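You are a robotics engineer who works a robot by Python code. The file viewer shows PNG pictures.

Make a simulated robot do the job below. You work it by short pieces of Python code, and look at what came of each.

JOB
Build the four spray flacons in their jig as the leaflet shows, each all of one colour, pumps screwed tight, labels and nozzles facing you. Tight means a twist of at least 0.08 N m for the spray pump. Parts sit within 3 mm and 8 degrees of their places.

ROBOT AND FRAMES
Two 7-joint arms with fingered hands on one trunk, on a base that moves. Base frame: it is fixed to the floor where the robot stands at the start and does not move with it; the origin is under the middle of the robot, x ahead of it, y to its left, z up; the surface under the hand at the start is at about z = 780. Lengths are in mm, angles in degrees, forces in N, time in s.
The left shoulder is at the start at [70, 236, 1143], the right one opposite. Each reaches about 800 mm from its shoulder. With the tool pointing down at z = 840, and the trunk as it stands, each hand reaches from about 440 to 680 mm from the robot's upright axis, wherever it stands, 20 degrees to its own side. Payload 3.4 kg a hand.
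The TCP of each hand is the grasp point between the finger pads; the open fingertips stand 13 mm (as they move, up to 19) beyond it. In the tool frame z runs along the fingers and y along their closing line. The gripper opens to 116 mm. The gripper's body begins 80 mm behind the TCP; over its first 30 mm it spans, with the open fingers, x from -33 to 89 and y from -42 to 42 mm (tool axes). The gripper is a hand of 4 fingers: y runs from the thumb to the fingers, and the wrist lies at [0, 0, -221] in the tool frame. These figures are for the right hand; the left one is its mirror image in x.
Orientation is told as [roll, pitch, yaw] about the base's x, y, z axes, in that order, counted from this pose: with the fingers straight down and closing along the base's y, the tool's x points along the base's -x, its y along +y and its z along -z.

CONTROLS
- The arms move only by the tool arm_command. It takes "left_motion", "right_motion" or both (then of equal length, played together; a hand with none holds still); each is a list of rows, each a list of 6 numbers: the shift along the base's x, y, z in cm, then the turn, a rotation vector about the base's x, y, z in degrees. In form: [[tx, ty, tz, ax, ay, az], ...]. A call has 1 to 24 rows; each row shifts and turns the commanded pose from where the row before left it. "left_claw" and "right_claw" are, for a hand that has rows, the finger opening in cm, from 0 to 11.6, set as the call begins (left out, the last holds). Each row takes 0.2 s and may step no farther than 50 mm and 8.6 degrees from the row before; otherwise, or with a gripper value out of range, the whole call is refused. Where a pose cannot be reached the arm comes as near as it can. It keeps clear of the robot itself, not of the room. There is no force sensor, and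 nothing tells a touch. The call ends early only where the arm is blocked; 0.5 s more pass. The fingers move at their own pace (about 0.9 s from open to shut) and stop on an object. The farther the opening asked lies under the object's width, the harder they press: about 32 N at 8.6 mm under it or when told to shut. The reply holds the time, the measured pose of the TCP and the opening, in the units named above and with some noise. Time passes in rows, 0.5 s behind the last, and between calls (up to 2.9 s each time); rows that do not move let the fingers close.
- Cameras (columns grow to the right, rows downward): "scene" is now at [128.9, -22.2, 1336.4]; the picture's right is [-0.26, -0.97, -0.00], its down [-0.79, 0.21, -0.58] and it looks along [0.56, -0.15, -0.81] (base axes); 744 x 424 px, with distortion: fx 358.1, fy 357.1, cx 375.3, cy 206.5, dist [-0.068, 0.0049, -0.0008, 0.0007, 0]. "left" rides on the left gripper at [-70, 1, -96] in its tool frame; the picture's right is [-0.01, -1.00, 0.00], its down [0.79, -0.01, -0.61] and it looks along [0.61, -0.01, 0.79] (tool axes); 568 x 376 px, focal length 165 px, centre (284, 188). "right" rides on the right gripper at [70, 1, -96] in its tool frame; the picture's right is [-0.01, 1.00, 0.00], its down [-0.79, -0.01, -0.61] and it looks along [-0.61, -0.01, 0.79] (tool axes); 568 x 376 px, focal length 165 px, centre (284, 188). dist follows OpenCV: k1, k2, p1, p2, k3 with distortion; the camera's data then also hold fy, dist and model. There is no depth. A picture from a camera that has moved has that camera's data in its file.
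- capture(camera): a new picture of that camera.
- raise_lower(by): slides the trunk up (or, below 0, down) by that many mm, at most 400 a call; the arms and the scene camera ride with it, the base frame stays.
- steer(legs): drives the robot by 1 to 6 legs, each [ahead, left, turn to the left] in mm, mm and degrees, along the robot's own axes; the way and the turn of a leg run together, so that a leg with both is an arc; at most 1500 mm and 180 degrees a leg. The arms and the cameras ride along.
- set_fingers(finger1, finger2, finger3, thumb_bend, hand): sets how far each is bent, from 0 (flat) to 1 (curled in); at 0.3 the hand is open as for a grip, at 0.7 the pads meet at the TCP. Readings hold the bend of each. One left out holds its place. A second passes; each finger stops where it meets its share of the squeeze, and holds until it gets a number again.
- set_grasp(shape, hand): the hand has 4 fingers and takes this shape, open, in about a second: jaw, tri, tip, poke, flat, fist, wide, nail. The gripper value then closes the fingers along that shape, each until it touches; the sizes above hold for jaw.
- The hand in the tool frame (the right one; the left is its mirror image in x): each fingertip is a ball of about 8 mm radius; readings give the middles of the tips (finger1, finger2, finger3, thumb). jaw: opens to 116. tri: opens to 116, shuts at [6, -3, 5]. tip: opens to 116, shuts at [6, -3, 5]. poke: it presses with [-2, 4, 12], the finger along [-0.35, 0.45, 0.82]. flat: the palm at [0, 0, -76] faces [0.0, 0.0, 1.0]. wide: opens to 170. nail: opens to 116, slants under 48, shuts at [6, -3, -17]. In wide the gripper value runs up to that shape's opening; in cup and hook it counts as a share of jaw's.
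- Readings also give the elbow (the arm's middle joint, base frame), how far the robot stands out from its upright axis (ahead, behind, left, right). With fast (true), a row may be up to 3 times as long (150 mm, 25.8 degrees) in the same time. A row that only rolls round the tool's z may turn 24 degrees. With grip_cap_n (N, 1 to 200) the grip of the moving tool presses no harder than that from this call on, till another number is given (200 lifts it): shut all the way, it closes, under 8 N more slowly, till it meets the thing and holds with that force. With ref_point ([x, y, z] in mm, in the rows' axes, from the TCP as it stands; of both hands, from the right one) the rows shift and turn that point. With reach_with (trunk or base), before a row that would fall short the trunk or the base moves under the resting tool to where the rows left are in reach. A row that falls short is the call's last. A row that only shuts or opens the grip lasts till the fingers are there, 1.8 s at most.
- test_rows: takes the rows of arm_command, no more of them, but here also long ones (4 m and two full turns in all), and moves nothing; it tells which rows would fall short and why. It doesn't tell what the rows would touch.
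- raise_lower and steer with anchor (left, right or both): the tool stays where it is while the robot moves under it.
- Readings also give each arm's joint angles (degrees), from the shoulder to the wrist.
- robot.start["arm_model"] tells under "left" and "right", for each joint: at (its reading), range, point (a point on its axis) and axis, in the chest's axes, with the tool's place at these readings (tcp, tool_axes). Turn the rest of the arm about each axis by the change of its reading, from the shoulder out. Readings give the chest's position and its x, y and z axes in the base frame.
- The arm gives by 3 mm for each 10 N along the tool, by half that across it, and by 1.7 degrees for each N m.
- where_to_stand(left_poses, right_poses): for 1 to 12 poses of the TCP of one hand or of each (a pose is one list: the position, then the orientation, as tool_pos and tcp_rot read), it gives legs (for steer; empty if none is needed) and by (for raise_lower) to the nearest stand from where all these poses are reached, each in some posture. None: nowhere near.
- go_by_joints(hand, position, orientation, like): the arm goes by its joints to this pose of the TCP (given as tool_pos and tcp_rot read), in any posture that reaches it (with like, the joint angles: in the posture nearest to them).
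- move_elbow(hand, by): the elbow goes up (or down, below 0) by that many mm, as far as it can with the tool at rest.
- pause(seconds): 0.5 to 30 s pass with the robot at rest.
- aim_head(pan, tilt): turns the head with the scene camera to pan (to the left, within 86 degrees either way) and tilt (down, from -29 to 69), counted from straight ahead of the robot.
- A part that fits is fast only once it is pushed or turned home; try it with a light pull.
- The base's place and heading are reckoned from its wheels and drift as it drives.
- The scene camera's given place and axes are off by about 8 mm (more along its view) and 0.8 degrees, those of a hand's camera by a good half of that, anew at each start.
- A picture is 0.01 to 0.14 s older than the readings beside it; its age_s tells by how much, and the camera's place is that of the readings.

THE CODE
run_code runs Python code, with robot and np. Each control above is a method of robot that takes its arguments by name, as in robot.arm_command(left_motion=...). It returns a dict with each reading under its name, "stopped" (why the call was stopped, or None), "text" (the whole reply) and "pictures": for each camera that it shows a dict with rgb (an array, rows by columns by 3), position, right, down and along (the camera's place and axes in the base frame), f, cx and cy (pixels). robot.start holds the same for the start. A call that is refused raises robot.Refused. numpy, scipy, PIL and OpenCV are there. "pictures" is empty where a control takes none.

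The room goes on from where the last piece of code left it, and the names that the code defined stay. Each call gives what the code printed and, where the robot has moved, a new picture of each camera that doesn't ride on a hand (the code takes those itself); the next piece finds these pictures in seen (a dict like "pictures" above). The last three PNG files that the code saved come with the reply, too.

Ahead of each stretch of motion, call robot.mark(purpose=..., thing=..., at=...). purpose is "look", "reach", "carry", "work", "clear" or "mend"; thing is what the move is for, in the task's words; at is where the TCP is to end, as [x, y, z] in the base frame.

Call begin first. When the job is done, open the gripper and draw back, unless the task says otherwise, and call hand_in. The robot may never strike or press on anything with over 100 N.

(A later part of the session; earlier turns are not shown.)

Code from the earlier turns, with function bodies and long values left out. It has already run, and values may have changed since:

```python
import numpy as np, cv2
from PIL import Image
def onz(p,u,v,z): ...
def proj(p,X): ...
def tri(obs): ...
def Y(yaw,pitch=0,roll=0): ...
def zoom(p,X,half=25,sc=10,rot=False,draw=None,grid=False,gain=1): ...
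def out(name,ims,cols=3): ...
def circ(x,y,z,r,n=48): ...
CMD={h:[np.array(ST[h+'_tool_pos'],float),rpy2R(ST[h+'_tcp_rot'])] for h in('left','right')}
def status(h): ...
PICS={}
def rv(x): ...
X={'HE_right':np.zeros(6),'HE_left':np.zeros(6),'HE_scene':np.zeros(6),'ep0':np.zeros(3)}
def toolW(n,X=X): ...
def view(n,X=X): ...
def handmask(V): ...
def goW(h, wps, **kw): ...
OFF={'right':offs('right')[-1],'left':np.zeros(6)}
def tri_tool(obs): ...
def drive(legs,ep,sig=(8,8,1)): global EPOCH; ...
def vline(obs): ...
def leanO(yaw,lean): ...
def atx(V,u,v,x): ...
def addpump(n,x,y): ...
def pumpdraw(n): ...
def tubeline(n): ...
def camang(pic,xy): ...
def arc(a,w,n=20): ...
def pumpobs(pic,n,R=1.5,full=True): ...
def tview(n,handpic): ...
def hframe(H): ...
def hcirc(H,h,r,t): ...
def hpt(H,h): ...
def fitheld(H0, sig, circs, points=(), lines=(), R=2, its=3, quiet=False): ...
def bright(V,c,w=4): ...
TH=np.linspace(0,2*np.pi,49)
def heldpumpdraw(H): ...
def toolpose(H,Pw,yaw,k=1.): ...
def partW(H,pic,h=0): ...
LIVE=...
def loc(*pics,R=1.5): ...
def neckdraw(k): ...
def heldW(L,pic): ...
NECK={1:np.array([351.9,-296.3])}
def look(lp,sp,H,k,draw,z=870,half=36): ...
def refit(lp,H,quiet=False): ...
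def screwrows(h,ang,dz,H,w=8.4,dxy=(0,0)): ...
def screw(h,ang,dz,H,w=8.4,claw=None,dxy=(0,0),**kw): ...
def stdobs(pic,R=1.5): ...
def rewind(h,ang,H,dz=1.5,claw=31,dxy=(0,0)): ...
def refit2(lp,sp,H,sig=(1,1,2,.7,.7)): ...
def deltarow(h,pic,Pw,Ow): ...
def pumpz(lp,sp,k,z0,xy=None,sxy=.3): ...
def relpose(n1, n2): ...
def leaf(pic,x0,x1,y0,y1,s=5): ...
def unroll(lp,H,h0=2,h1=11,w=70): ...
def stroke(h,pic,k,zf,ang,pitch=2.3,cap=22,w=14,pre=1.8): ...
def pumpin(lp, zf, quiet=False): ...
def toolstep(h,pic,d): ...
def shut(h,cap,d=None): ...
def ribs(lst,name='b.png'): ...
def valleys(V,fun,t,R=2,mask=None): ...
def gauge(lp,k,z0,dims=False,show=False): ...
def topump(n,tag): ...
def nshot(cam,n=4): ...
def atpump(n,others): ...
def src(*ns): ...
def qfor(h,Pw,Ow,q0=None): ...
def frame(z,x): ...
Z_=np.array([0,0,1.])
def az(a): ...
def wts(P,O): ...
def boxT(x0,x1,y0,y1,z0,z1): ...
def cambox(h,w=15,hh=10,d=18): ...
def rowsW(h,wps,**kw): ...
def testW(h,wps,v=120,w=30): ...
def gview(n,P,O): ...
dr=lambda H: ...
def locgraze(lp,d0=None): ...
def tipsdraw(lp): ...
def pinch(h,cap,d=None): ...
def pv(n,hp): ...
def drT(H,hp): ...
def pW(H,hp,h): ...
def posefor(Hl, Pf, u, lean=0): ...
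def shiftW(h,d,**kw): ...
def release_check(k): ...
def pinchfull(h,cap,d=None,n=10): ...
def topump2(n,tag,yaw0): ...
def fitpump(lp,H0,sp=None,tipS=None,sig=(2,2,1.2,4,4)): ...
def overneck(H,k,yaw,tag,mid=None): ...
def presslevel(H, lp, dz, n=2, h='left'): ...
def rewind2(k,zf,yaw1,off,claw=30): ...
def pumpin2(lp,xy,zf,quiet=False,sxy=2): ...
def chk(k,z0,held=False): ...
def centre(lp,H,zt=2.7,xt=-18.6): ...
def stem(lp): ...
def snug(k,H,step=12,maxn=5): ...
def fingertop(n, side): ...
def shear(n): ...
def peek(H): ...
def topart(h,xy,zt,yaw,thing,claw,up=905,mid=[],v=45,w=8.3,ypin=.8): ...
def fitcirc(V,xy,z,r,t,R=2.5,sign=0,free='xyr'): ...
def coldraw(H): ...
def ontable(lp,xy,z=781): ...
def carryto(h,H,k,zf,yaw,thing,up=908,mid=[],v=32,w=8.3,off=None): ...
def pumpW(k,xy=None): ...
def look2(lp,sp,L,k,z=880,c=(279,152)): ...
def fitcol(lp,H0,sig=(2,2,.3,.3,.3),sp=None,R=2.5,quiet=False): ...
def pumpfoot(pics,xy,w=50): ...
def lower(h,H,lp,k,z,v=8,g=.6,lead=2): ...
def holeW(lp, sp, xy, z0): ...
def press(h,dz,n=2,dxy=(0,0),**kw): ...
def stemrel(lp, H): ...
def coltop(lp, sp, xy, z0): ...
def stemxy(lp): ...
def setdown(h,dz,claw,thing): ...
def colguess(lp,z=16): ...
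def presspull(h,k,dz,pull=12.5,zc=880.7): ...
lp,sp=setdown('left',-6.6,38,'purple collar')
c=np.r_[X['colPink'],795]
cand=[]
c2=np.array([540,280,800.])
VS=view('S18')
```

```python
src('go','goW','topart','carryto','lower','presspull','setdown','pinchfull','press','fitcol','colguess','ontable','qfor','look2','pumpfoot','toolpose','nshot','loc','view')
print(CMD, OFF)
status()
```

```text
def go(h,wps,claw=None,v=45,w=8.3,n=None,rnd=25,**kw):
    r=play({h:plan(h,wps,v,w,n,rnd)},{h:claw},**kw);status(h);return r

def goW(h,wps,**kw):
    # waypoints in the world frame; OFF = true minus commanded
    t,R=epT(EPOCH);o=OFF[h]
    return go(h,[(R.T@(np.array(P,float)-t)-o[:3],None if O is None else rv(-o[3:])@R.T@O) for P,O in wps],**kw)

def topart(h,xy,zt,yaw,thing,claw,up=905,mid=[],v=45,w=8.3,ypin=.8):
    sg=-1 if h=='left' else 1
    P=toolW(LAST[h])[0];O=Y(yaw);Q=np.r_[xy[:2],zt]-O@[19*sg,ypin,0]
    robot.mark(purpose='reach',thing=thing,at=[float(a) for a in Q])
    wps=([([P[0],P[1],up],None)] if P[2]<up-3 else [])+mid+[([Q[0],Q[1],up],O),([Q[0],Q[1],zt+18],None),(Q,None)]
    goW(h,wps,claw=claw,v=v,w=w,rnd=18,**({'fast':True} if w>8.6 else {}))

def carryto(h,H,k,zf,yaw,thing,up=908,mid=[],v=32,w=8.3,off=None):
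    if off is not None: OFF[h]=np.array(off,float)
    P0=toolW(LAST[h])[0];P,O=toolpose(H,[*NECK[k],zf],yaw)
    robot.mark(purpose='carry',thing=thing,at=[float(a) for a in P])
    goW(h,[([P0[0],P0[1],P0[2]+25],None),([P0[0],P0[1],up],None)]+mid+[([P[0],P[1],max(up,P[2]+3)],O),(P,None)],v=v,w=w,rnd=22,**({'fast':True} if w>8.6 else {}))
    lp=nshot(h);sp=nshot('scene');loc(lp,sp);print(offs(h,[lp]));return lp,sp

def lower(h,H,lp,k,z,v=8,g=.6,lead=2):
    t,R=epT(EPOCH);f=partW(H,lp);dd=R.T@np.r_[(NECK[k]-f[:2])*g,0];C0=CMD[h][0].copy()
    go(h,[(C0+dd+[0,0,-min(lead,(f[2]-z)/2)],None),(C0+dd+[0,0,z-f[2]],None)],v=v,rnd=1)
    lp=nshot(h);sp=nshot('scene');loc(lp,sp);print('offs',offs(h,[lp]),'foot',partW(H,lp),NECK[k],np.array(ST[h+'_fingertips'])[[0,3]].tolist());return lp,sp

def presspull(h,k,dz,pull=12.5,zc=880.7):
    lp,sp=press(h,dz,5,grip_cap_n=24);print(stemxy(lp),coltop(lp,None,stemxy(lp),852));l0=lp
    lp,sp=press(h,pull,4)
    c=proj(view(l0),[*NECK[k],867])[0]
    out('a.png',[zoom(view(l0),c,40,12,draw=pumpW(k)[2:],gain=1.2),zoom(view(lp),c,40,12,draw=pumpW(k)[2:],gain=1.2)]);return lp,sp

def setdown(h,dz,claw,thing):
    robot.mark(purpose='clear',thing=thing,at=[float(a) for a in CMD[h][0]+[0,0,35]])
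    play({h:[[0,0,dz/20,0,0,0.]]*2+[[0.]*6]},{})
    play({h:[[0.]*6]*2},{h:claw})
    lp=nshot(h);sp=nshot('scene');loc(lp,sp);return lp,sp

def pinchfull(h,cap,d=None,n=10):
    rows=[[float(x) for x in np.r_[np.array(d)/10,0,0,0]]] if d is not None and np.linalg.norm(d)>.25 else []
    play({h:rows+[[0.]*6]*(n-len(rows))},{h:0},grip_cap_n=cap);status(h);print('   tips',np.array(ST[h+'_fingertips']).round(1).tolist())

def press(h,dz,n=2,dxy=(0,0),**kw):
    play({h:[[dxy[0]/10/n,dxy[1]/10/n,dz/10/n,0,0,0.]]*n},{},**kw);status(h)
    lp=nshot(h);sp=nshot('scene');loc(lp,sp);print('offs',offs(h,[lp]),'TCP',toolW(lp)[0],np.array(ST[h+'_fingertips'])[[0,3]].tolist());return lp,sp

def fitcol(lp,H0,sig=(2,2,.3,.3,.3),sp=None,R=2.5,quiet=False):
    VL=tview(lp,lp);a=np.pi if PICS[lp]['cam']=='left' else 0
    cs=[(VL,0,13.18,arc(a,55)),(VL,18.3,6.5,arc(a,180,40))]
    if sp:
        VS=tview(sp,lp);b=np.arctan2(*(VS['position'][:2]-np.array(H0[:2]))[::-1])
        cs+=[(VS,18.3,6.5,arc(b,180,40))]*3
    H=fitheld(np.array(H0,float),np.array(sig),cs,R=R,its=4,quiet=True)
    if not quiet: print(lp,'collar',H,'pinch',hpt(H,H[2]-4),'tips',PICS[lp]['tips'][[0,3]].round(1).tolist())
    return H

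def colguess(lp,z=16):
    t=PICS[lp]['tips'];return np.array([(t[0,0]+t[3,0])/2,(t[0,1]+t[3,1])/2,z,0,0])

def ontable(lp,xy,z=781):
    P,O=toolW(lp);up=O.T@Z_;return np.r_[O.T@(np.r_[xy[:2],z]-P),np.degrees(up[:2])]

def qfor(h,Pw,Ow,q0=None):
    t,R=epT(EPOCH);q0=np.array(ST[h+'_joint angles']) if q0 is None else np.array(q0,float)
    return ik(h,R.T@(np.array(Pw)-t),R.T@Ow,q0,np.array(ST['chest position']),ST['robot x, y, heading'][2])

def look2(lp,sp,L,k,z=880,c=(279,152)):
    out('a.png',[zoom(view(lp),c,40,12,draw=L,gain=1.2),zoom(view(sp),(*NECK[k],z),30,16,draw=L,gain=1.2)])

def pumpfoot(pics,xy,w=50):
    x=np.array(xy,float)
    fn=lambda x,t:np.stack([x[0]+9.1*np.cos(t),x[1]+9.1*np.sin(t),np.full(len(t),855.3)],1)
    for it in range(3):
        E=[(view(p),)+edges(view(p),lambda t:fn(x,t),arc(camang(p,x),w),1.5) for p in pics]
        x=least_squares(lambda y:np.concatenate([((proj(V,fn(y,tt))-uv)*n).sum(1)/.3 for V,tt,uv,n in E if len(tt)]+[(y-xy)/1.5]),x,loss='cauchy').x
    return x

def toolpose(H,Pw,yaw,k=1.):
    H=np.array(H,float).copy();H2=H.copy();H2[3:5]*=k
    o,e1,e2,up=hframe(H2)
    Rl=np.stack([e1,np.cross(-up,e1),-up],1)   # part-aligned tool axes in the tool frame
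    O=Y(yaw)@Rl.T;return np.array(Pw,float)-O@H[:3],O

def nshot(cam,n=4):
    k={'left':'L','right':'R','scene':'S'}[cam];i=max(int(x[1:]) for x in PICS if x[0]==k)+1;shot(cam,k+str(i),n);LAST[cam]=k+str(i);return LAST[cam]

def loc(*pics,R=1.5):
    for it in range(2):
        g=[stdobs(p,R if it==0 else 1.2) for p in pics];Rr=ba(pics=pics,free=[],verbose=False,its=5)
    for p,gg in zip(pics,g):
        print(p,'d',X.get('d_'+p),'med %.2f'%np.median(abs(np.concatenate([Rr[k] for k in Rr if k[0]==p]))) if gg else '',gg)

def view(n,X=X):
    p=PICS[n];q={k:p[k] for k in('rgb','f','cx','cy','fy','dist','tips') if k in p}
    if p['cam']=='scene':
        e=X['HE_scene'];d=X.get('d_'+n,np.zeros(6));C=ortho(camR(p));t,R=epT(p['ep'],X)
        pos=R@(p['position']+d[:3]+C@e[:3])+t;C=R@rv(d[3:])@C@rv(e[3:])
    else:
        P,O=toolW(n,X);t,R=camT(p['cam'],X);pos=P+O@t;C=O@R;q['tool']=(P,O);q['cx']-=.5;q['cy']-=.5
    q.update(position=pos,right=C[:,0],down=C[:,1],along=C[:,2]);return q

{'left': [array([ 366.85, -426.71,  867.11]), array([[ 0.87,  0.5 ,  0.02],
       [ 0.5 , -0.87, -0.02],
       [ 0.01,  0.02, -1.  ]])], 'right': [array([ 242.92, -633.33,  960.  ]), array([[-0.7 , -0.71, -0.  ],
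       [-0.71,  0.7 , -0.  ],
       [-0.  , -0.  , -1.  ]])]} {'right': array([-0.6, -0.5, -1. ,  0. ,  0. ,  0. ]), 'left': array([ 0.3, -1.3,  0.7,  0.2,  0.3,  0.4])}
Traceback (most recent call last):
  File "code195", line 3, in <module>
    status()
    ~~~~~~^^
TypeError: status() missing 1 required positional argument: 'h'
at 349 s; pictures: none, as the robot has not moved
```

```python
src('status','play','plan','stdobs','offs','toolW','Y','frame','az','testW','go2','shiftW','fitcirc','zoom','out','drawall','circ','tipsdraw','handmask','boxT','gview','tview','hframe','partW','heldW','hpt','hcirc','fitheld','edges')
status('left');status('right')
print(LIVE)
print({k:np.round(v,2).tolist() for k,v in X.items() if not k.startswith('d_')})
```

```text
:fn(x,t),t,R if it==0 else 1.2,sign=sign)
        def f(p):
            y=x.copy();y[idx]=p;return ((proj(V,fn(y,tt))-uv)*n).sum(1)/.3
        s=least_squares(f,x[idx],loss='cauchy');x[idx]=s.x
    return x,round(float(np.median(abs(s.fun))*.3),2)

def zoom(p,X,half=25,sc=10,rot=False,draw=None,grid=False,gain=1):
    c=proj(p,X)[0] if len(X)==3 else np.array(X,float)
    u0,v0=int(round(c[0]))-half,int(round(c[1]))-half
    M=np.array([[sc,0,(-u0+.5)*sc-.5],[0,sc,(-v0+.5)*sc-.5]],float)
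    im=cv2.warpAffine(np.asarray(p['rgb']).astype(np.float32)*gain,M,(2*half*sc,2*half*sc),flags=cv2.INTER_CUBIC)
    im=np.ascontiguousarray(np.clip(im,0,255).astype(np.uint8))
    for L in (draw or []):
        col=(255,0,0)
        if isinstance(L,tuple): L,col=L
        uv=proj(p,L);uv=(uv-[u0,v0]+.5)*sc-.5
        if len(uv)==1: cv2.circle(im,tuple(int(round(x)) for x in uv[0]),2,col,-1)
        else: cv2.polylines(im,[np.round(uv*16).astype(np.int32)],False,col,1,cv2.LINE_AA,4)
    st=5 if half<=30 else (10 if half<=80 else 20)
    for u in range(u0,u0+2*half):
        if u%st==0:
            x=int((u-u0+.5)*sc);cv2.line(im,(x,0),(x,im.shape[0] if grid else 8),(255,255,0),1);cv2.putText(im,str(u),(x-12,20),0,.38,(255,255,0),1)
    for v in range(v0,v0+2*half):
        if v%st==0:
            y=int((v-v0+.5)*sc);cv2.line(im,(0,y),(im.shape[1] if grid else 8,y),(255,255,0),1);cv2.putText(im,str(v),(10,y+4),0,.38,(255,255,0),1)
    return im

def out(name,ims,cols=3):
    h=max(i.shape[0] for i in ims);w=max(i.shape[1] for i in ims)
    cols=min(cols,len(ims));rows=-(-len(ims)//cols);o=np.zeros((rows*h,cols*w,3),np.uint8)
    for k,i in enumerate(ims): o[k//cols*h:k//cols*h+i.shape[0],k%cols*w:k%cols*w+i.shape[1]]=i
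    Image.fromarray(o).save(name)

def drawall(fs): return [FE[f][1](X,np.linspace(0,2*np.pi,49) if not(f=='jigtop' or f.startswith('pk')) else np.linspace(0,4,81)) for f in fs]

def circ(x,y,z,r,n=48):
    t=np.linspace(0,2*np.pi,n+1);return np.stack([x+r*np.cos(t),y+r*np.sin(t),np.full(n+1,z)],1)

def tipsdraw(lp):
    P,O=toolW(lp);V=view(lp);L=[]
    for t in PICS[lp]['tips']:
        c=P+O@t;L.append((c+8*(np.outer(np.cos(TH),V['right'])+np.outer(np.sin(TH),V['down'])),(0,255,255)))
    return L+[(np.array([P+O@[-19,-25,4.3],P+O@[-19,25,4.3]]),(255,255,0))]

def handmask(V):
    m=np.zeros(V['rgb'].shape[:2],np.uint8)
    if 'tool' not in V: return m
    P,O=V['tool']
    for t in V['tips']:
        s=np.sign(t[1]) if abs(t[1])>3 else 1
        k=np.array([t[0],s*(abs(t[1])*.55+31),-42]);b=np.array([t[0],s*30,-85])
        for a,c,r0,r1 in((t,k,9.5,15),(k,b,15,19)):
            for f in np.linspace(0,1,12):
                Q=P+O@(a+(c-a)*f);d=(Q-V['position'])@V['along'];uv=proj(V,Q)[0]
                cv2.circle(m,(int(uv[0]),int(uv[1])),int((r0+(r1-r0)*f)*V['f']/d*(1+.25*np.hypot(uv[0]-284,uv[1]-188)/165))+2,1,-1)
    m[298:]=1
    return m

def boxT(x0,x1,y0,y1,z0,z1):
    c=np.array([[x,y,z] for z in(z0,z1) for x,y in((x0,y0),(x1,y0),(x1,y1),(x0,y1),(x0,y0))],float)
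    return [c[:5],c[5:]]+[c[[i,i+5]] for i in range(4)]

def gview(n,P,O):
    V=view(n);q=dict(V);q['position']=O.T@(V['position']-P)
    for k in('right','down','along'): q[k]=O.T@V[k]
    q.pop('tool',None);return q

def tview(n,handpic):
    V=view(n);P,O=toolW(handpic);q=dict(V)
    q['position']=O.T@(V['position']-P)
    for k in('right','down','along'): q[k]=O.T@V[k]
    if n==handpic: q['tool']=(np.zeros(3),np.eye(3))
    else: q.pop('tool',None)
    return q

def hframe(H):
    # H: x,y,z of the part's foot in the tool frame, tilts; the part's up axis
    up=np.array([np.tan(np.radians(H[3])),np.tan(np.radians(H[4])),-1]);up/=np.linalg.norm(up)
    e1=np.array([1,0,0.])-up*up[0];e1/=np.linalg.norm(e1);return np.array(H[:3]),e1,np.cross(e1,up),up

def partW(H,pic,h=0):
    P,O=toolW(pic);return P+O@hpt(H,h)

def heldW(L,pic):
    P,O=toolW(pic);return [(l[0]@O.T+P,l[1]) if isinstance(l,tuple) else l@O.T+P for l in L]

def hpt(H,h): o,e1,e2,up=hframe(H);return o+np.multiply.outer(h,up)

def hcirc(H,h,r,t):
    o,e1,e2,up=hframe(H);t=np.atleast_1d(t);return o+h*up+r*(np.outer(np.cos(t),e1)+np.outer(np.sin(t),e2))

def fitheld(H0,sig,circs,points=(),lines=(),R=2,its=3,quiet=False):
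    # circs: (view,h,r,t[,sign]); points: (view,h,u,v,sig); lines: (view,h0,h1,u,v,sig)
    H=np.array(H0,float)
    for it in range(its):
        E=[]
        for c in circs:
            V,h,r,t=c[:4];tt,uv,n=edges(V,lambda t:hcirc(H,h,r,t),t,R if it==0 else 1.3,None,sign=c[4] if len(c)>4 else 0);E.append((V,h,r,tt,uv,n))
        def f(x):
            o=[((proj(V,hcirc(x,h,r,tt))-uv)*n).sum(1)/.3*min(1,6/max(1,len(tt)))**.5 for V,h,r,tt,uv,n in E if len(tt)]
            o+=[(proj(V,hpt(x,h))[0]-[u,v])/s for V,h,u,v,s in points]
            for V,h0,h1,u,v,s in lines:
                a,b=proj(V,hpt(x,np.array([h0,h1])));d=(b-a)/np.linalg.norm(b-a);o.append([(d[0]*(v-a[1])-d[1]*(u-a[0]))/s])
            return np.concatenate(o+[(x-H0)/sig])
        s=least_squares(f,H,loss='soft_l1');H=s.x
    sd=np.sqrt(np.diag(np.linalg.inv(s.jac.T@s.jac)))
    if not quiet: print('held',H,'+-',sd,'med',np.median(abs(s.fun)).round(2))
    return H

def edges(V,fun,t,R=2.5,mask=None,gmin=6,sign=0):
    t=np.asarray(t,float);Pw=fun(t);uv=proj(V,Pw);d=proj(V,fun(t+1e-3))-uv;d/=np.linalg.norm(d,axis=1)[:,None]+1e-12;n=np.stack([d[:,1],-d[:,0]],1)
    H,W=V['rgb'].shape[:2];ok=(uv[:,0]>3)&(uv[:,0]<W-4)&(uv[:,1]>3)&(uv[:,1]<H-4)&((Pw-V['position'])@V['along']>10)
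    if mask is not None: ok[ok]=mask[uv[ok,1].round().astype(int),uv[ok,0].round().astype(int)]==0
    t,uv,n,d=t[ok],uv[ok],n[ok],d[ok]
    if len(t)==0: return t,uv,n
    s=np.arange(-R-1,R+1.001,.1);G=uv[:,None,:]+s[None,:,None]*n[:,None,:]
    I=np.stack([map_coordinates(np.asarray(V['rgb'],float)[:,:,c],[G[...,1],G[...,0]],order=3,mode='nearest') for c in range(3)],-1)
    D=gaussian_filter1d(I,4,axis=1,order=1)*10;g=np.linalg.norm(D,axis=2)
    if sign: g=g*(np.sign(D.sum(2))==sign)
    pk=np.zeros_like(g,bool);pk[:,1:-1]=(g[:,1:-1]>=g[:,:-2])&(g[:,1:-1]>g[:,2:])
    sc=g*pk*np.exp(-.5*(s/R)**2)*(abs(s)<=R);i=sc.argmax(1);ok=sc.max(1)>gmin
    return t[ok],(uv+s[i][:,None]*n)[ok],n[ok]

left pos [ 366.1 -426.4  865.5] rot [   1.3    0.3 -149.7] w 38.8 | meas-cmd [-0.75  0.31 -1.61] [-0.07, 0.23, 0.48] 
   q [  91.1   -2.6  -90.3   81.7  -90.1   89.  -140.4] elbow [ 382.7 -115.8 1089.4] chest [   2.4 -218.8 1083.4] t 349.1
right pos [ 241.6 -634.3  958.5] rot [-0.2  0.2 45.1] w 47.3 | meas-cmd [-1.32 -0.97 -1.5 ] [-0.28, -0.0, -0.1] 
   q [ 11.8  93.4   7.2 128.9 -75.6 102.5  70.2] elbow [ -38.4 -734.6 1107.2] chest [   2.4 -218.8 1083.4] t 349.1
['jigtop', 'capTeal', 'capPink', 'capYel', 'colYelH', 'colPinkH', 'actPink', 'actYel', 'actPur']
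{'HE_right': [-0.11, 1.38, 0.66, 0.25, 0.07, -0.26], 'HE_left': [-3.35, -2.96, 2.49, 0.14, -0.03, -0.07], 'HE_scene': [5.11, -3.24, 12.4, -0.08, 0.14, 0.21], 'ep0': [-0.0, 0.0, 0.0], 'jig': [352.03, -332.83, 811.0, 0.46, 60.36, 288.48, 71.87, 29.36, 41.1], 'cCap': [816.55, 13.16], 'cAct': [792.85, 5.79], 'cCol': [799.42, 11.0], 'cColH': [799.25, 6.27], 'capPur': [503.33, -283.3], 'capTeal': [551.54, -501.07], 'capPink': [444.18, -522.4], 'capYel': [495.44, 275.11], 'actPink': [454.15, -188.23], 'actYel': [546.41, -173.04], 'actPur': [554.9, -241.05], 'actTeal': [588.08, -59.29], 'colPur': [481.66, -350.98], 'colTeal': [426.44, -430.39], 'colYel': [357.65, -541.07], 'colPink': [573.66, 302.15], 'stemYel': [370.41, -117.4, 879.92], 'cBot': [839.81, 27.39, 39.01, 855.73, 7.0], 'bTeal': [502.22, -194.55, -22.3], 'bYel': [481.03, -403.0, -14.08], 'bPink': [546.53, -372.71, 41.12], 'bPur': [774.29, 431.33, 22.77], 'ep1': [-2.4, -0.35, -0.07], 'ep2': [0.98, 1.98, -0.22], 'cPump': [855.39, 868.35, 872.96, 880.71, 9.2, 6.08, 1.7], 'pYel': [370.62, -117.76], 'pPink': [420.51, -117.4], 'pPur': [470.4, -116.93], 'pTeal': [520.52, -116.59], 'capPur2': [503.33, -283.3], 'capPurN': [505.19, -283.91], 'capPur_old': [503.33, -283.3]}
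at 349 s; pictures: none, as the robot has not moved
```

```python
sp=nshot('scene');loc(sp)
V=view(sp)
im=Image.fromarray(bright(V['rgb']) if False else np.clip(V['rgb'],0,255).astype(np.uint8)).resize((1488,848),Image.LANCZOS);im.save('a.png')
print(sp,V['position'],V['along'])
print([ (k,PICS[k]['ep']) for k in PICS if k[0]=='S'])
```

```text
S70 d [-0.09 -0.11  0.2  -0.03 -0.03  0.02] med 0.18 ['jigtop', 'capTeal', 'capPink', 'colYelH', 'actPink', 'actYel', 'actPur']
S70 [ 126.41 -279.63 1269.08] [ 0.5  -0.29 -0.81]
[('S0', 'ep0'), ('S1', 'ep0'), ('S4', 'ep0'), ('S5', 'ep0'), ('S8', 'ep0'), ('S11', 'ep0'), ('S12', 'ep0'), ('S13', 'ep0'), ('S15', 'ep0'), ('S16', 'ep0'), ('S17', 'ep0'), ('S18', 'ep1'), ('S19', 'ep2'), ('S20', 'ep2'), ('S21', 'ep2'), ('S22', 'ep2'), ('S23', 'ep2'), ('S24', 'ep2'), ('S25', 'ep2'), ('S26', 'ep2'), ('S27', 'ep2'), ('S28', 'ep2'), ('S29', 'ep2'), ('S30', 'ep2'), ('S31', 'ep2'), ('S32', 'ep2'), ('S33', 'ep2'), ('S34', 'ep2'), ('S35', 'ep2'), ('S36', 'ep2'), ('S37', 'ep2'), ('S38', 'ep2'), ('S39', 'ep2'), ('S40', 'ep2'), ('S41', 'ep2'), ('S42', 'ep2'), ('S43', 'ep2'), ('S44', 'ep2'), ('S45', 'ep2'), ('S46', 'ep2'), ('S47', 'ep2'), ('S48', 'ep2'), ('S49', 'ep2'), ('S50', 'ep2'), ('S51', 'ep2'), ('S52', 'ep2'), ('S53', 'ep2'), ('S54', 'ep2'), ('S55', 'ep2'), ('S56', 'ep2'), ('S57', 'ep2'), ('S58', 'ep2'), ('S59', 'ep2'), ('S60', 'ep2'), ('S61', 'ep2'), ('S62', 'ep2'), ('S63', 'ep2'), ('S64', 'ep2'), ('S65', 'ep2'), ('S66', 'ep2'), ('S67', 'ep2'), ('S68', 'ep2'), ('S69', 'ep2'), ('S70', 'ep2')]
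at 349 s; pictures: a.png
```

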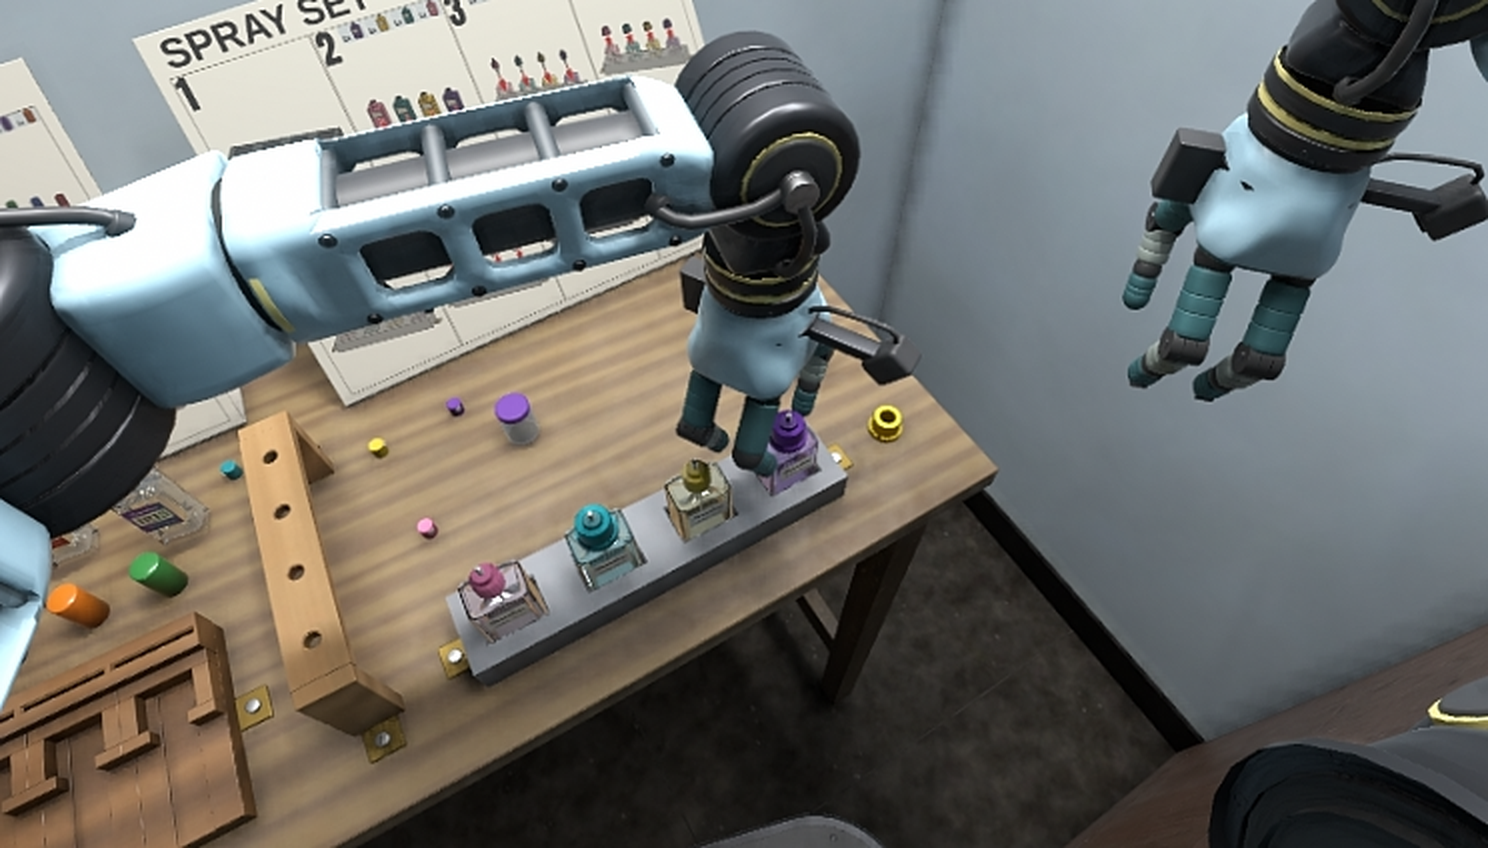

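```python
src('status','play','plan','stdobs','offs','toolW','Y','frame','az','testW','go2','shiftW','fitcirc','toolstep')
ims=[]
for p in PICS:
    V=view(p);Q=np.array([573.7,302.2,799])
    d=(Q-V['position'])@V['along'];uv=proj(V,Q)[0];h,w=V['rgb'].shape[:2]
    if d>0 and 0<uv[0]<w and 0<uv[1]<h: print(p,V['position'].round(),int(d),uv.round(),end=' | ')
```

```text
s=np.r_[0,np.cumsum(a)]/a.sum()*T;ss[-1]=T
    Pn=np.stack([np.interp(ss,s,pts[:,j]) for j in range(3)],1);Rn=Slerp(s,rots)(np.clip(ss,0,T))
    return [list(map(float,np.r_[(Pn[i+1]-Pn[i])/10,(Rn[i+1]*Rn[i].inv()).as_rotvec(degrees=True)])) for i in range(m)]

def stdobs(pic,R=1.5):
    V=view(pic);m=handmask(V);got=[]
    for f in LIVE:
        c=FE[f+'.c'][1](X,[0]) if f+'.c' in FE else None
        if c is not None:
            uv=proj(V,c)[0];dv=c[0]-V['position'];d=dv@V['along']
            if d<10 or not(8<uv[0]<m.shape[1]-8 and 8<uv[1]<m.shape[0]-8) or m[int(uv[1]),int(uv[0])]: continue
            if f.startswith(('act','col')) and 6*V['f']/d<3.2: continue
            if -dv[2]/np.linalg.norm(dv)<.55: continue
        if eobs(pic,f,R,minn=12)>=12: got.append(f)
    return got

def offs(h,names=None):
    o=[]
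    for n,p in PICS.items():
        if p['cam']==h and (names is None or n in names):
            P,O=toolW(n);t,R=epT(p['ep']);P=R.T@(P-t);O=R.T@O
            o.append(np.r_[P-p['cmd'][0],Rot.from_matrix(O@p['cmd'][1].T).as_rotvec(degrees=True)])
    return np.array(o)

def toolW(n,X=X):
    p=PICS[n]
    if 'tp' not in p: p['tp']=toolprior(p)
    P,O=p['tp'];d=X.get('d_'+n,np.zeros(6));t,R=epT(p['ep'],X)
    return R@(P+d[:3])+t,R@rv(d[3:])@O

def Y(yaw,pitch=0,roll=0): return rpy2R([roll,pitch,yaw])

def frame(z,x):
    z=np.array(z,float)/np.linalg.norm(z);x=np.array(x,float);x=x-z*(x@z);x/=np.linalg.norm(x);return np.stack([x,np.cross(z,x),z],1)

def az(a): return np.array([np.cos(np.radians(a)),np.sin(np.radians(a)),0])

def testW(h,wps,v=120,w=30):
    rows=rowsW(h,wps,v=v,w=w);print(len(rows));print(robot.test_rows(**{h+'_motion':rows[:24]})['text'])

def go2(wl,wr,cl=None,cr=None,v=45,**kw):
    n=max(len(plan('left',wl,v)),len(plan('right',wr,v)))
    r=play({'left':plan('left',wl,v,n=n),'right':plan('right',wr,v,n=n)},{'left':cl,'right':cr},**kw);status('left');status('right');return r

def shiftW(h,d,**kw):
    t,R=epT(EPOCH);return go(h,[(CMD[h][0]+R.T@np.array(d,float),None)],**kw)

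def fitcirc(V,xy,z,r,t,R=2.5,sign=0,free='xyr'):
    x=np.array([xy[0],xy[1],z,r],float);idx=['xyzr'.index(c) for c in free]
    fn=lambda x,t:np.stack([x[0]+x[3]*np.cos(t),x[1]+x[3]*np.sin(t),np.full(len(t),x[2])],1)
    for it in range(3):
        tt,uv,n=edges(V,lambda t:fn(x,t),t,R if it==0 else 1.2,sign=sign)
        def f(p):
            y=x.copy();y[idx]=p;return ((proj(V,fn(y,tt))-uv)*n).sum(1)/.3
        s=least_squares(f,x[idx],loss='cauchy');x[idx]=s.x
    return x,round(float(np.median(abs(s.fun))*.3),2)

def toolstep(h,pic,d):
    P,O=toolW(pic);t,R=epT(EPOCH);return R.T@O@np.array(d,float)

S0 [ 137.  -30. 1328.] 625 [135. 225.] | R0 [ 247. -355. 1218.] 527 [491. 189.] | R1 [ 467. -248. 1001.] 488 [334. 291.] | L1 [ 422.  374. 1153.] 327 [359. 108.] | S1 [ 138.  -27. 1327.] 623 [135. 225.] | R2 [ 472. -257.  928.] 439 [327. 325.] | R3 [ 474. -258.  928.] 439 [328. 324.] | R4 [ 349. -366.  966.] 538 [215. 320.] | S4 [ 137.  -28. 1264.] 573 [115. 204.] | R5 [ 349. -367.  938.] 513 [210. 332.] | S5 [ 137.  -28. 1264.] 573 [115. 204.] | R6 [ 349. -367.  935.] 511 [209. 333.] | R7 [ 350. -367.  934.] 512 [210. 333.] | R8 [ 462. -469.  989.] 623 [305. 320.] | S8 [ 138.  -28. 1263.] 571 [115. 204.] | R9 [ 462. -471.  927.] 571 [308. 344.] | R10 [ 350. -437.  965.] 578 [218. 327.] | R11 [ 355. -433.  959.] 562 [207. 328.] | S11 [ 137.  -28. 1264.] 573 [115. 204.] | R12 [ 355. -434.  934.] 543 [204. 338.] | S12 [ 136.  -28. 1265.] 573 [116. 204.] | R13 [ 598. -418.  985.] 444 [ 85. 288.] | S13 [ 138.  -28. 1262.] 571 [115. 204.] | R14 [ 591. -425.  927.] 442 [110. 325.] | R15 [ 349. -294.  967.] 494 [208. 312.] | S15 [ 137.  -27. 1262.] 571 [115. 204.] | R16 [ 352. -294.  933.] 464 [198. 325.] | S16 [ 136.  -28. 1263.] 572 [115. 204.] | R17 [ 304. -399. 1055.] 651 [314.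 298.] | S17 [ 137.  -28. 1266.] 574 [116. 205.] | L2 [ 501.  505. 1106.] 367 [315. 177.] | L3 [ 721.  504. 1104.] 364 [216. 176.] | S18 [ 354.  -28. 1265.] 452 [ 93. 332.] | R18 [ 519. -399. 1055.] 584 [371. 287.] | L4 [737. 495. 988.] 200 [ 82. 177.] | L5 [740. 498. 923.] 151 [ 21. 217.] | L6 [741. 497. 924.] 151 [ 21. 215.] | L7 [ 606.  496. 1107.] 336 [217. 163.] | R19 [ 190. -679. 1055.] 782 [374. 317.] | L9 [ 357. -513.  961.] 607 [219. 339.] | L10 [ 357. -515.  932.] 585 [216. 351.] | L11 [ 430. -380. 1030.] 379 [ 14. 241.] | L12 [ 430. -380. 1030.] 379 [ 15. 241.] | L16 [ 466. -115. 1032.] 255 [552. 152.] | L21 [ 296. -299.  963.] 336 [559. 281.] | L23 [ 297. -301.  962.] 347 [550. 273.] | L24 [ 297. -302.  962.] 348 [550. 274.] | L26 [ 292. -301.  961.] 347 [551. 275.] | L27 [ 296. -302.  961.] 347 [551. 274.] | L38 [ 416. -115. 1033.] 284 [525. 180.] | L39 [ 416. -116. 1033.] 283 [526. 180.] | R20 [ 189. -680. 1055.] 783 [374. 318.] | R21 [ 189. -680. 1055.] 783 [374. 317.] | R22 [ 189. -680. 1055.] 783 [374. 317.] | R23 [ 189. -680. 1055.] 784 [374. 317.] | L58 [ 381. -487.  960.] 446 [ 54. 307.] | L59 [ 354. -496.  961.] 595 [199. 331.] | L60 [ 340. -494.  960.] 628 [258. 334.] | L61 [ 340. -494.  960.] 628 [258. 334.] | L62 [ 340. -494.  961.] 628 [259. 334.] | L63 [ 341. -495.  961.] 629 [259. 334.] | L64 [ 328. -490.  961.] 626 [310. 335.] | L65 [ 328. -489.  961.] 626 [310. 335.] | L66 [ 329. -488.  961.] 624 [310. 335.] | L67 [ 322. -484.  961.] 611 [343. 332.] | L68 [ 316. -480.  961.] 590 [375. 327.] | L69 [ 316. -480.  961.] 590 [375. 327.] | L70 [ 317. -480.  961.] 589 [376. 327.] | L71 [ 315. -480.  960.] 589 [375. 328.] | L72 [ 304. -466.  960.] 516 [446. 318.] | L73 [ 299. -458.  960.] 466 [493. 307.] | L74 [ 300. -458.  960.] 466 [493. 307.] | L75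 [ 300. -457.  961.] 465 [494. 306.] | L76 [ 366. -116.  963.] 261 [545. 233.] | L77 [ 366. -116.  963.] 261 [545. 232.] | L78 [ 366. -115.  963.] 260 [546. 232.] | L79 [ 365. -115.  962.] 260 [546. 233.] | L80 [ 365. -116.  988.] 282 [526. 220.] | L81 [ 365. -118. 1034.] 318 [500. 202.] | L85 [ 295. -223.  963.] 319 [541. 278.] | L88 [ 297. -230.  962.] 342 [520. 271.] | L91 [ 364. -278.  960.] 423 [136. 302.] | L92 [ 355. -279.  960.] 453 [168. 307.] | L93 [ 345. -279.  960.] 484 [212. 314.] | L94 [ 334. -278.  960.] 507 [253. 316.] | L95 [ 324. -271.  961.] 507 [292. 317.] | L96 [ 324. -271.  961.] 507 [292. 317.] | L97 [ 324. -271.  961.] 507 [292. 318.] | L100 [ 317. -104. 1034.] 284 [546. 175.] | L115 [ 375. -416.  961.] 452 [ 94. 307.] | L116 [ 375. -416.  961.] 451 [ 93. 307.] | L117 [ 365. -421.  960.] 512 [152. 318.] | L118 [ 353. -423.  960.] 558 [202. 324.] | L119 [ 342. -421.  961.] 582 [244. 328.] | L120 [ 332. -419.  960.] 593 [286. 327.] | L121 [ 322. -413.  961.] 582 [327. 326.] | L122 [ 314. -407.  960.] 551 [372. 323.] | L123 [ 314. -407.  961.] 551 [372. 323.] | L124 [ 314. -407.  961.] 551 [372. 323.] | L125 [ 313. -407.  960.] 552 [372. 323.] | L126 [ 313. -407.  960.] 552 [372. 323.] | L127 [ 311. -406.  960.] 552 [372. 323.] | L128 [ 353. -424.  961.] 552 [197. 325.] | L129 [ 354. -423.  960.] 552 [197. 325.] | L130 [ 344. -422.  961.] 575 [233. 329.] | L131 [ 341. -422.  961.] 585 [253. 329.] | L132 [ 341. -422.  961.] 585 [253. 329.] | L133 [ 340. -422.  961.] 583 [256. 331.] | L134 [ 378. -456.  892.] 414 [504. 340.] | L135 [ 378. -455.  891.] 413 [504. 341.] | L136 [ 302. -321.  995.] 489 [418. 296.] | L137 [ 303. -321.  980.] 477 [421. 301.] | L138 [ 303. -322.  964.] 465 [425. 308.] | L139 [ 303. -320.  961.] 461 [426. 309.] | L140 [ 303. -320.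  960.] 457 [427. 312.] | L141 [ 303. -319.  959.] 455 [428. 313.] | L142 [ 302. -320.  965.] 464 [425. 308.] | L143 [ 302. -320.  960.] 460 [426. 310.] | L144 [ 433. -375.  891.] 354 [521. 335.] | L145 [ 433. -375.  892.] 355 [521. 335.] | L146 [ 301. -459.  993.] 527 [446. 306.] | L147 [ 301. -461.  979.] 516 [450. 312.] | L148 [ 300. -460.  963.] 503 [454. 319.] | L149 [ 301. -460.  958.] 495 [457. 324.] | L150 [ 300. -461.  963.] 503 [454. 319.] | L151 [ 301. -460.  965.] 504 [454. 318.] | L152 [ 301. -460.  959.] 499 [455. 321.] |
at 349 s; pictures: none, as the robot has not moved
```

```python
Q=np.array([545,275,800.])
out('a.png',[zoom(view(p),Q,hh,sc) for p,hh,sc in (('L1',80,6),('S17',80,6),('L7',80,6),('L4',80,6))],cols=2)
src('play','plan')
```

```text
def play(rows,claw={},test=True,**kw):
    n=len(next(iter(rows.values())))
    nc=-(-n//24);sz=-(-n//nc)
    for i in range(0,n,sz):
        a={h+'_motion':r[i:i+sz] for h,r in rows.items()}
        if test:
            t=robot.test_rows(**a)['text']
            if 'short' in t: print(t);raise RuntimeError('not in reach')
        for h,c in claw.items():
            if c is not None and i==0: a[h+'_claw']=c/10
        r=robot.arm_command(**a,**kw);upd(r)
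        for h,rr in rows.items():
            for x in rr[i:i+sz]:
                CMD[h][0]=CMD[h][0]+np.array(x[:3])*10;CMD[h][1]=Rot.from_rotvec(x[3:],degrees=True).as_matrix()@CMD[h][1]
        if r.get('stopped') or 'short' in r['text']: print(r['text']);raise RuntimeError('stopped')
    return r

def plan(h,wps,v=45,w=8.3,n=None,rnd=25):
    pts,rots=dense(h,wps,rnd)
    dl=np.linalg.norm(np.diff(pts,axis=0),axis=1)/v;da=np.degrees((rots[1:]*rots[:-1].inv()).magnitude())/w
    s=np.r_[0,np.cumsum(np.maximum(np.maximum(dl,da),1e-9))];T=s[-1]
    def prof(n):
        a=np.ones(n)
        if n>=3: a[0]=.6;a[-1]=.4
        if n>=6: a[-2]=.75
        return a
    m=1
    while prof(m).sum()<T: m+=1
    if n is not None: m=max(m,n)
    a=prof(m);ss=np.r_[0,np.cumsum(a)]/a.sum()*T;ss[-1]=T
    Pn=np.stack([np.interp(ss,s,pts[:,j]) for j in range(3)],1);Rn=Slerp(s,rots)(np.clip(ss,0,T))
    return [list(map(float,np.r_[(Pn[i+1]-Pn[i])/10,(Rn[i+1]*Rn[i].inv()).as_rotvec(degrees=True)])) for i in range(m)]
at 349 s; pictures: a.png
```

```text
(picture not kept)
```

```python
V=view('S17');V1=view('L1')
for z in (835,845,855,865,875,885):
    print(z,onz(V,130.5,162.5,z).round(),onz(V,138,174.5,z).round(),onz(V1,362.5,150,z).round(),onz(V,130,180,z).round())
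def bx(c,yaw,a,b,z0,z1):
    O=rv([0,0,yaw]);return [l@O.T+[c[0],c[1],0] for l in boxT(-a/2,a/2,-b/2,b/2,z0,z1)]
L=bx((579,240),11,19,34,781,838)+[circ(579,240,z,r) for z,r in((845,8),(870,5))]
out('a.png',[zoom(view(p),(579,240,820),hh,sc,draw=L) for p,hh,sc in (('L1',30,12),('S17',30,12),('S0',30,12),('S18',30,12))],cols=2)
```

```text
835 [628. 266. 835.] [596. 249. 835.] [588. 231. 835.] [587. 261. 835.]
845 [617. 259. 845.] [585. 243. 845.] [583. 235. 845.] [577. 254. 845.]
855 [605. 252. 855.] [575. 236. 855.] [578. 240. 855.] [566. 248. 855.]
865 [594. 245. 865.] [564. 230. 865.] [572. 244. 865.] [556. 241. 865.]
875 [583. 238. 875.] [553. 223. 875.] [567. 249. 875.] [545. 234. 875.]
885 [571. 231. 885.] [543. 217. 885.] [562. 253. 885.] [535. 227. 885.]
at 349 s; pictures: a.png
```

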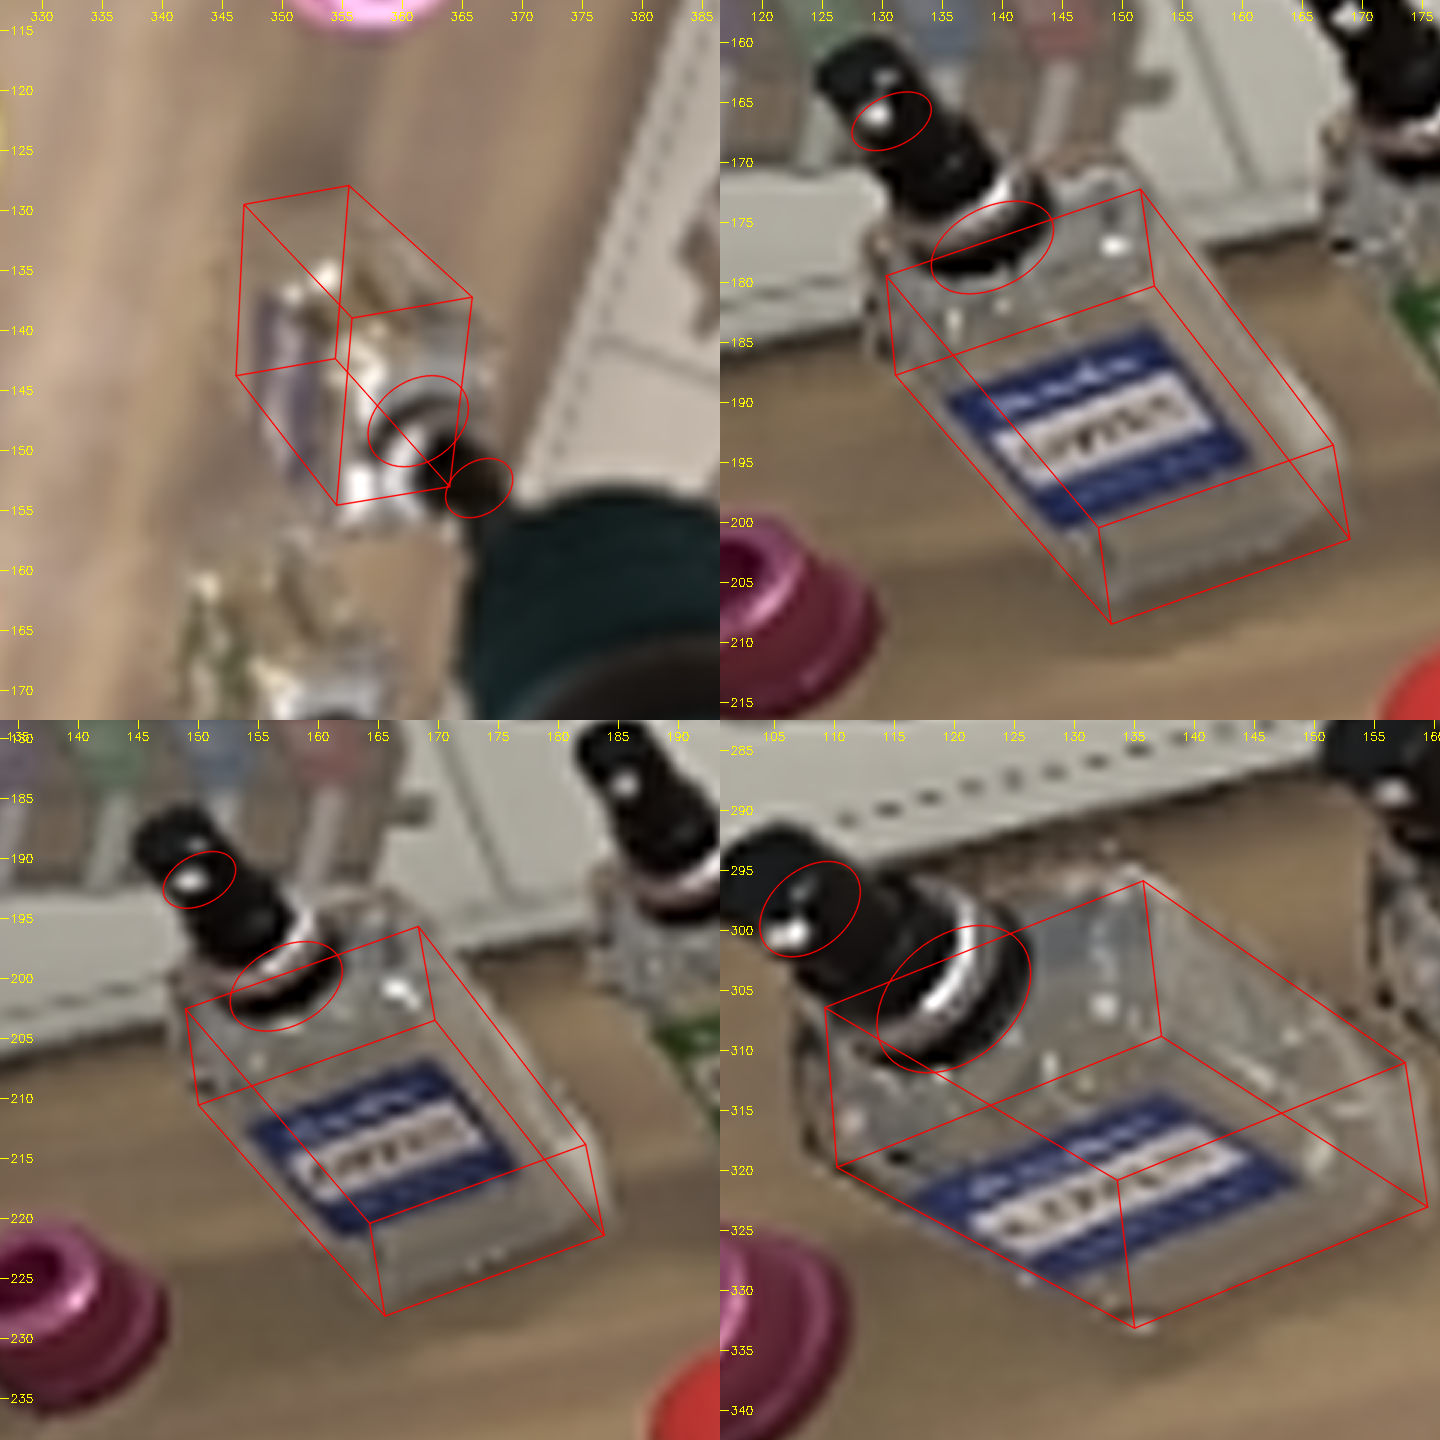

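```python
def handpts(h,P,O,op,idle=None):
    # spheres (centre, radius) for fingers, body and camera
    sg=-1 if h=='left' else 1;S=[]
    for x,o in((19*sg,op),(-19*sg,op if idle is None else idle)):
        for s in(1,-1):
            ty=o/2+8;t=np.array([x,s*ty,4.3]);k=np.array([x,s*(ty*.55+31),-41]);b=np.array([x,s*30,-85])
            for a,c,r0,r1 in((t,k,9.5,14.5),(k,b,14.5,16)):
                for f in np.linspace(0,1,8): S.append((a+(c-a)*f,r0+(r1-r0)*f))
    for z in(-95,-120,-150):
        for x in(-18,18):
            for y in(-27,0,27): S.append((np.array([x,y,z]),17))
    for y in(-12,12): S.append((np.array([78*sg,y,-103]),17));S.append((np.array([-42*sg,y,-135]),18))
    S.append((np.array([0,0,-221]),55))
    return np.array([P+O@c for c,r in S]),np.array([r for c,r in S])
def dcyl(C,xy,r,z1):
    a=np.maximum(np.hypot(C[:,0]-xy[0],C[:,1]-xy[1])-r,0);b=np.maximum(C[:,2]-z1,0);return np.hypot(a,b)
def dbox(C,c,yaw,a,b,z1):
    q=(C-[c[0],c[1],0])@rv([0,0,yaw]);return np.linalg.norm(np.maximum(np.stack([abs(q[:,0])-a/2,abs(q[:,1])-b/2,C[:,2]-z1],1),0),axis=1)
def dleaf(C,A,B):
    A=np.array([*A,781.]);B=np.array([*B,781.]);e=(B-A)/np.linalg.norm(B-A);m=np.cross(e,Z_);m*=np.sign(m[0]);u=m*.5+Z_*.866;n=np.cross(e,u);n*=-np.sign(n[0])
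    s=(C-A)@e;ex=np.maximum(np.maximum(-s,s-np.linalg.norm(B-A)),0);return np.hypot(np.maximum((C-A)@n,0),ex)
OBS={'tblue':lambda C:np.minimum(dbox(C,(579,239.5),11,20,36,843),dcyl(C,(579,239),9,879)),
 'leaf1':lambda C:dleaf(C,(632,-75),(636,344)),'leaf2':lambda C:dleaf(C,(611,-157),(633,-580)),
 'tpur':lambda C:dcyl(C,(483.9,222.8),11,814),'tred':lambda C:dcyl(C,(509.8,188.4),11,814),
 'tray':lambda C:dbox(C,(354,110),0,200,308,809),'rack':lambda C:dbox(C,(450,-117),0,224,36,856),
 'jig':lambda C:dbox(C,(352,-332.8),.46,61,289,811)}
for nm in('capYel','capTeal','capPink','capPurN'): OBS[nm]=(lambda nm:lambda C:dcyl(C,X[nm],13.3,817))(nm)
for nm in('actYel','actTeal','actPink','actPur'): OBS[nm]=(lambda nm:lambda C:dcyl(C,X[nm],6,793))(nm)
OBS['colYel']=lambda C:dcyl(C,X['colYel'],13.2,800)
for k_ in range(4): OBS['b%d'%k_]=(lambda k:lambda C:np.minimum(dbox(C,NECK[k],0,26,38,846),dcyl(C,NECK[k],13.2,893)))(k_)
def clear(h,xyz,yaw,op,skip=(),idle=None,lim=30,pitch=0):
    sg=-1 if h=='left' else 1;O=Y(yaw,pitch) if np.isscalar(yaw) else yaw;P=np.array(xyz,float)-O@[19*sg,0,0];C,r=handpts(h,P,O,op,idle)
    return {k:round(float((f(C)-r).min())) for k,f in OBS.items() if k not in skip and (f(C)-r).min()<lim}
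for yaw in(-90,-100,-110,-120,-130,-140):
    O=Y(yaw);P=np.r_[X['colPink'],797.3]-O@[-19,0,0];C,r=handpts('left',P,O,37)
    print(yaw,clear('left',[*X['colPink'],797.3],yaw,37),'ymax',(C[:,1]+r)[C[:,2]<960].max().round(),qfor('left',P,O))
V=view('S17');im=zoom(V,(620,400,850),100,6,draw=[np.array([[500,375,937],[700,375,937]]),np.array([[500,375,786],[700,375,786]])])
out('a.png',[im,zoom(view('L2'),(620,400,850),100,6,draw=[np.array([[500,375,937],[700,375,937]]),np.array([[500,375,786],[700,375,786]])])][:2],cols=1)
```

```text
-90 {'tblue': 4, 'leaf1': 27, 'capYel': 21} ymax 381.0 (array([ 113.44,   84.19, -128.83,   72.79,  -90.06,   73.51, -170.  ]), np.float64(62.889462317889574))
-100 {'tblue': 4, 'leaf1': 22, 'capYel': 26} ymax 382.0 (array([ 127.5 ,   83.9 , -145.  ,   79.21,  -93.7 ,   70.88, -170.  ]), np.float64(91.08441932133572))
-110 {'tblue': 5, 'leaf1': 18} ymax 382.0 (array([ 125.86,   83.39, -145.  ,   83.99,  -98.81,   69.12, -170.  ]), np.float64(119.37515500824773))
-120 {'tblue': 10, 'leaf1': 14} ymax 379.0 (array([ 123.06,   82.17, -145.  ,   87.94, -103.99,   66.53, -170.  ]), np.float64(147.03962172781038))
-130 {'tblue': 12, 'leaf1': 12} ymax 375.0 (array([ 119.38,   80.66, -145.  ,   91.12, -109.79,   63.17, -170.  ]), np.float64(173.52206272815744))
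-140 {'tblue': 4, 'leaf1': 10} ymax 376.0 (array([ 114.89,   79.16, -145.  ,   93.4 , -116.66,   58.87, -170.  ]), np.float64(198.419347012003))
at 349 s; pictures: none, as the robot has not moved
```

```python
out('a.png',[zoom(view('S17'),(95,125),95,5),zoom(view('L2'),(330,110),95,5),zoom(view('L3'),(240,110),95,5),zoom(view('L1'),(380,60),95,5)],cols=2)
for yaw in range(-70,100,15):
    O=Y(yaw);P=np.r_[X['colPink'],797.3]-O@[-19,0,0];C,r=handpts('left',P,O,37)
    q,e=qfor('left',P,O,[90,60,-90,40,-90,90,yaw-100])
    print(yaw,clear('left',[*X['colPink'],797.3],yaw,37),'ymax',(C[:,1]+r)[C[:,2]<960].max().round(),q.round(),round(e,1))
```

```text
-70 {'tblue': 4, 'leaf1': 29, 'capYel': 17} ymax 382.0 [  70.   78.  -77.   53.  -90.   82. -170.] 7.4
-55 {'tblue': 7, 'capYel': 17} ymax 377.0 [  81.   78.  -93.   52.  -84.   80. -157.] 0.0
-40 {'tblue': 10, 'capYel': 7} ymax 376.0 [  82.   80.  -94.   55.  -84.   80. -141.] 0.0
-25 {'tblue': -2, 'capYel': 4} ymax 374.0 [  82.   81.  -94.   57.  -85.   80. -124.] 0.0
-10 {'tblue': -13, 'capYel': 9} ymax 368.0 [  82.   82.  -94.   59.  -85.   79. -108.] 0.0
5 {'tblue': -14, 'capYel': 20} ymax 362.0 [ 83.  82. -94.  60. -85.  79. -92.] 0.0
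20 {'tblue': -11, 'capYel': 29} ymax 359.0 [ 83.  82. -94.  61. -85.  79. -76.] 0.0
35 {'tblue': -14, 'capYel': 18} ymax 363.0 [ 83.  81. -94.  62. -86.  79. -60.] 0.0
50 {'tblue': -15, 'capYel': 8} ymax 372.0 [ 83.  81. -94.  61. -86.  80. -45.] 0.0
65 {'tblue': -11, 'leaf1': 29, 'capYel': 3} ymax 378.0 [ 82.  80. -94.  60. -86.  80. -30.] 0.0
80 {'tblue': -2, 'leaf1': 28, 'capYel': 8} ymax 379.0 [ 82.  79. -94.  59. -86.  80. -15.] 0.0
95 {'tblue': 5, 'leaf1': 24, 'capYel': 18} ymax 379.0 [ 82.  77. -93.  57. -86.  80.  -1.] 0.0
at 349 s; pictures: a.png
```

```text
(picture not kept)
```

```python
V=view('L2')
for nm,u,v in(('green',299,87),('purple',339,120),('red',370,147),('orange',397,170),('blue',419,188)): print(nm,onz(V,u,v,937).round())
OBS['cards']=lambda C:np.min([dbox(C,(x,y+35),0,6,70,938) for x,y in [onz(view('L2'),u,v,937)[:2] for u,v in((299,87),(339,120),(370,147),(397,170),(419,188))]],axis=0)
def sph(V,C,r): return [(c+rr*(np.outer(np.cos(TH),V['right'])+np.outer(np.sin(TH),V['down'])),(255,0,0)) for c,rr in zip(C,r)]
V=view('S70');P,O=toolW('L152');C,r=handpts('left',P,O,38.8);i=[0,7,16,23,32,39,48,55]+list(range(64,len(r)))
Pr,Or=toolW('R23');Cr,rr=handpts('right',Pr,Or,47)
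out('a.png',[zoom(V,P+[0,0,70],75,6,draw=sph(V,C[i],r[i]),gain=1.3),zoom(V,Pr+[0,0,100],100,5,draw=sph(V,Cr[i],rr[i]),gain=1.3)])
for yaw in(-58,-54,-50,-46,-42):
    O=Y(yaw);P=np.r_[X['colPink'],797.3]-O@[-19,0,0];C,r=handpts('left',P,O,36);d=OBS['tblue'](C)-r
    print(yaw,clear('left',[*X['colPink'],797.3],yaw,36),'fingers',d[:64].min().round(),'body',d[64:].min().round())
```

```text
green [516. 488. 937.]
purple [557. 461. 937.]
red [596. 433. 937.]
orange [638. 404. 937.]
blue [678. 378. 937.]
-58 {'tblue': 6, 'capYel': 19} fingers 23.0 body 6.0
-54 {'tblue': 8, 'capYel': 16} fingers 20.0 body 8.0
-50 {'tblue': 10, 'capYel': 13} fingers 17.0 body 10.0
-46 {'tblue': 13, 'capYel': 11} fingers 14.0 body 13.0
-42 {'tblue': 11, 'capYel': 8} fingers 11.0 body 16.0
at 349 s; pictures: a.png
```

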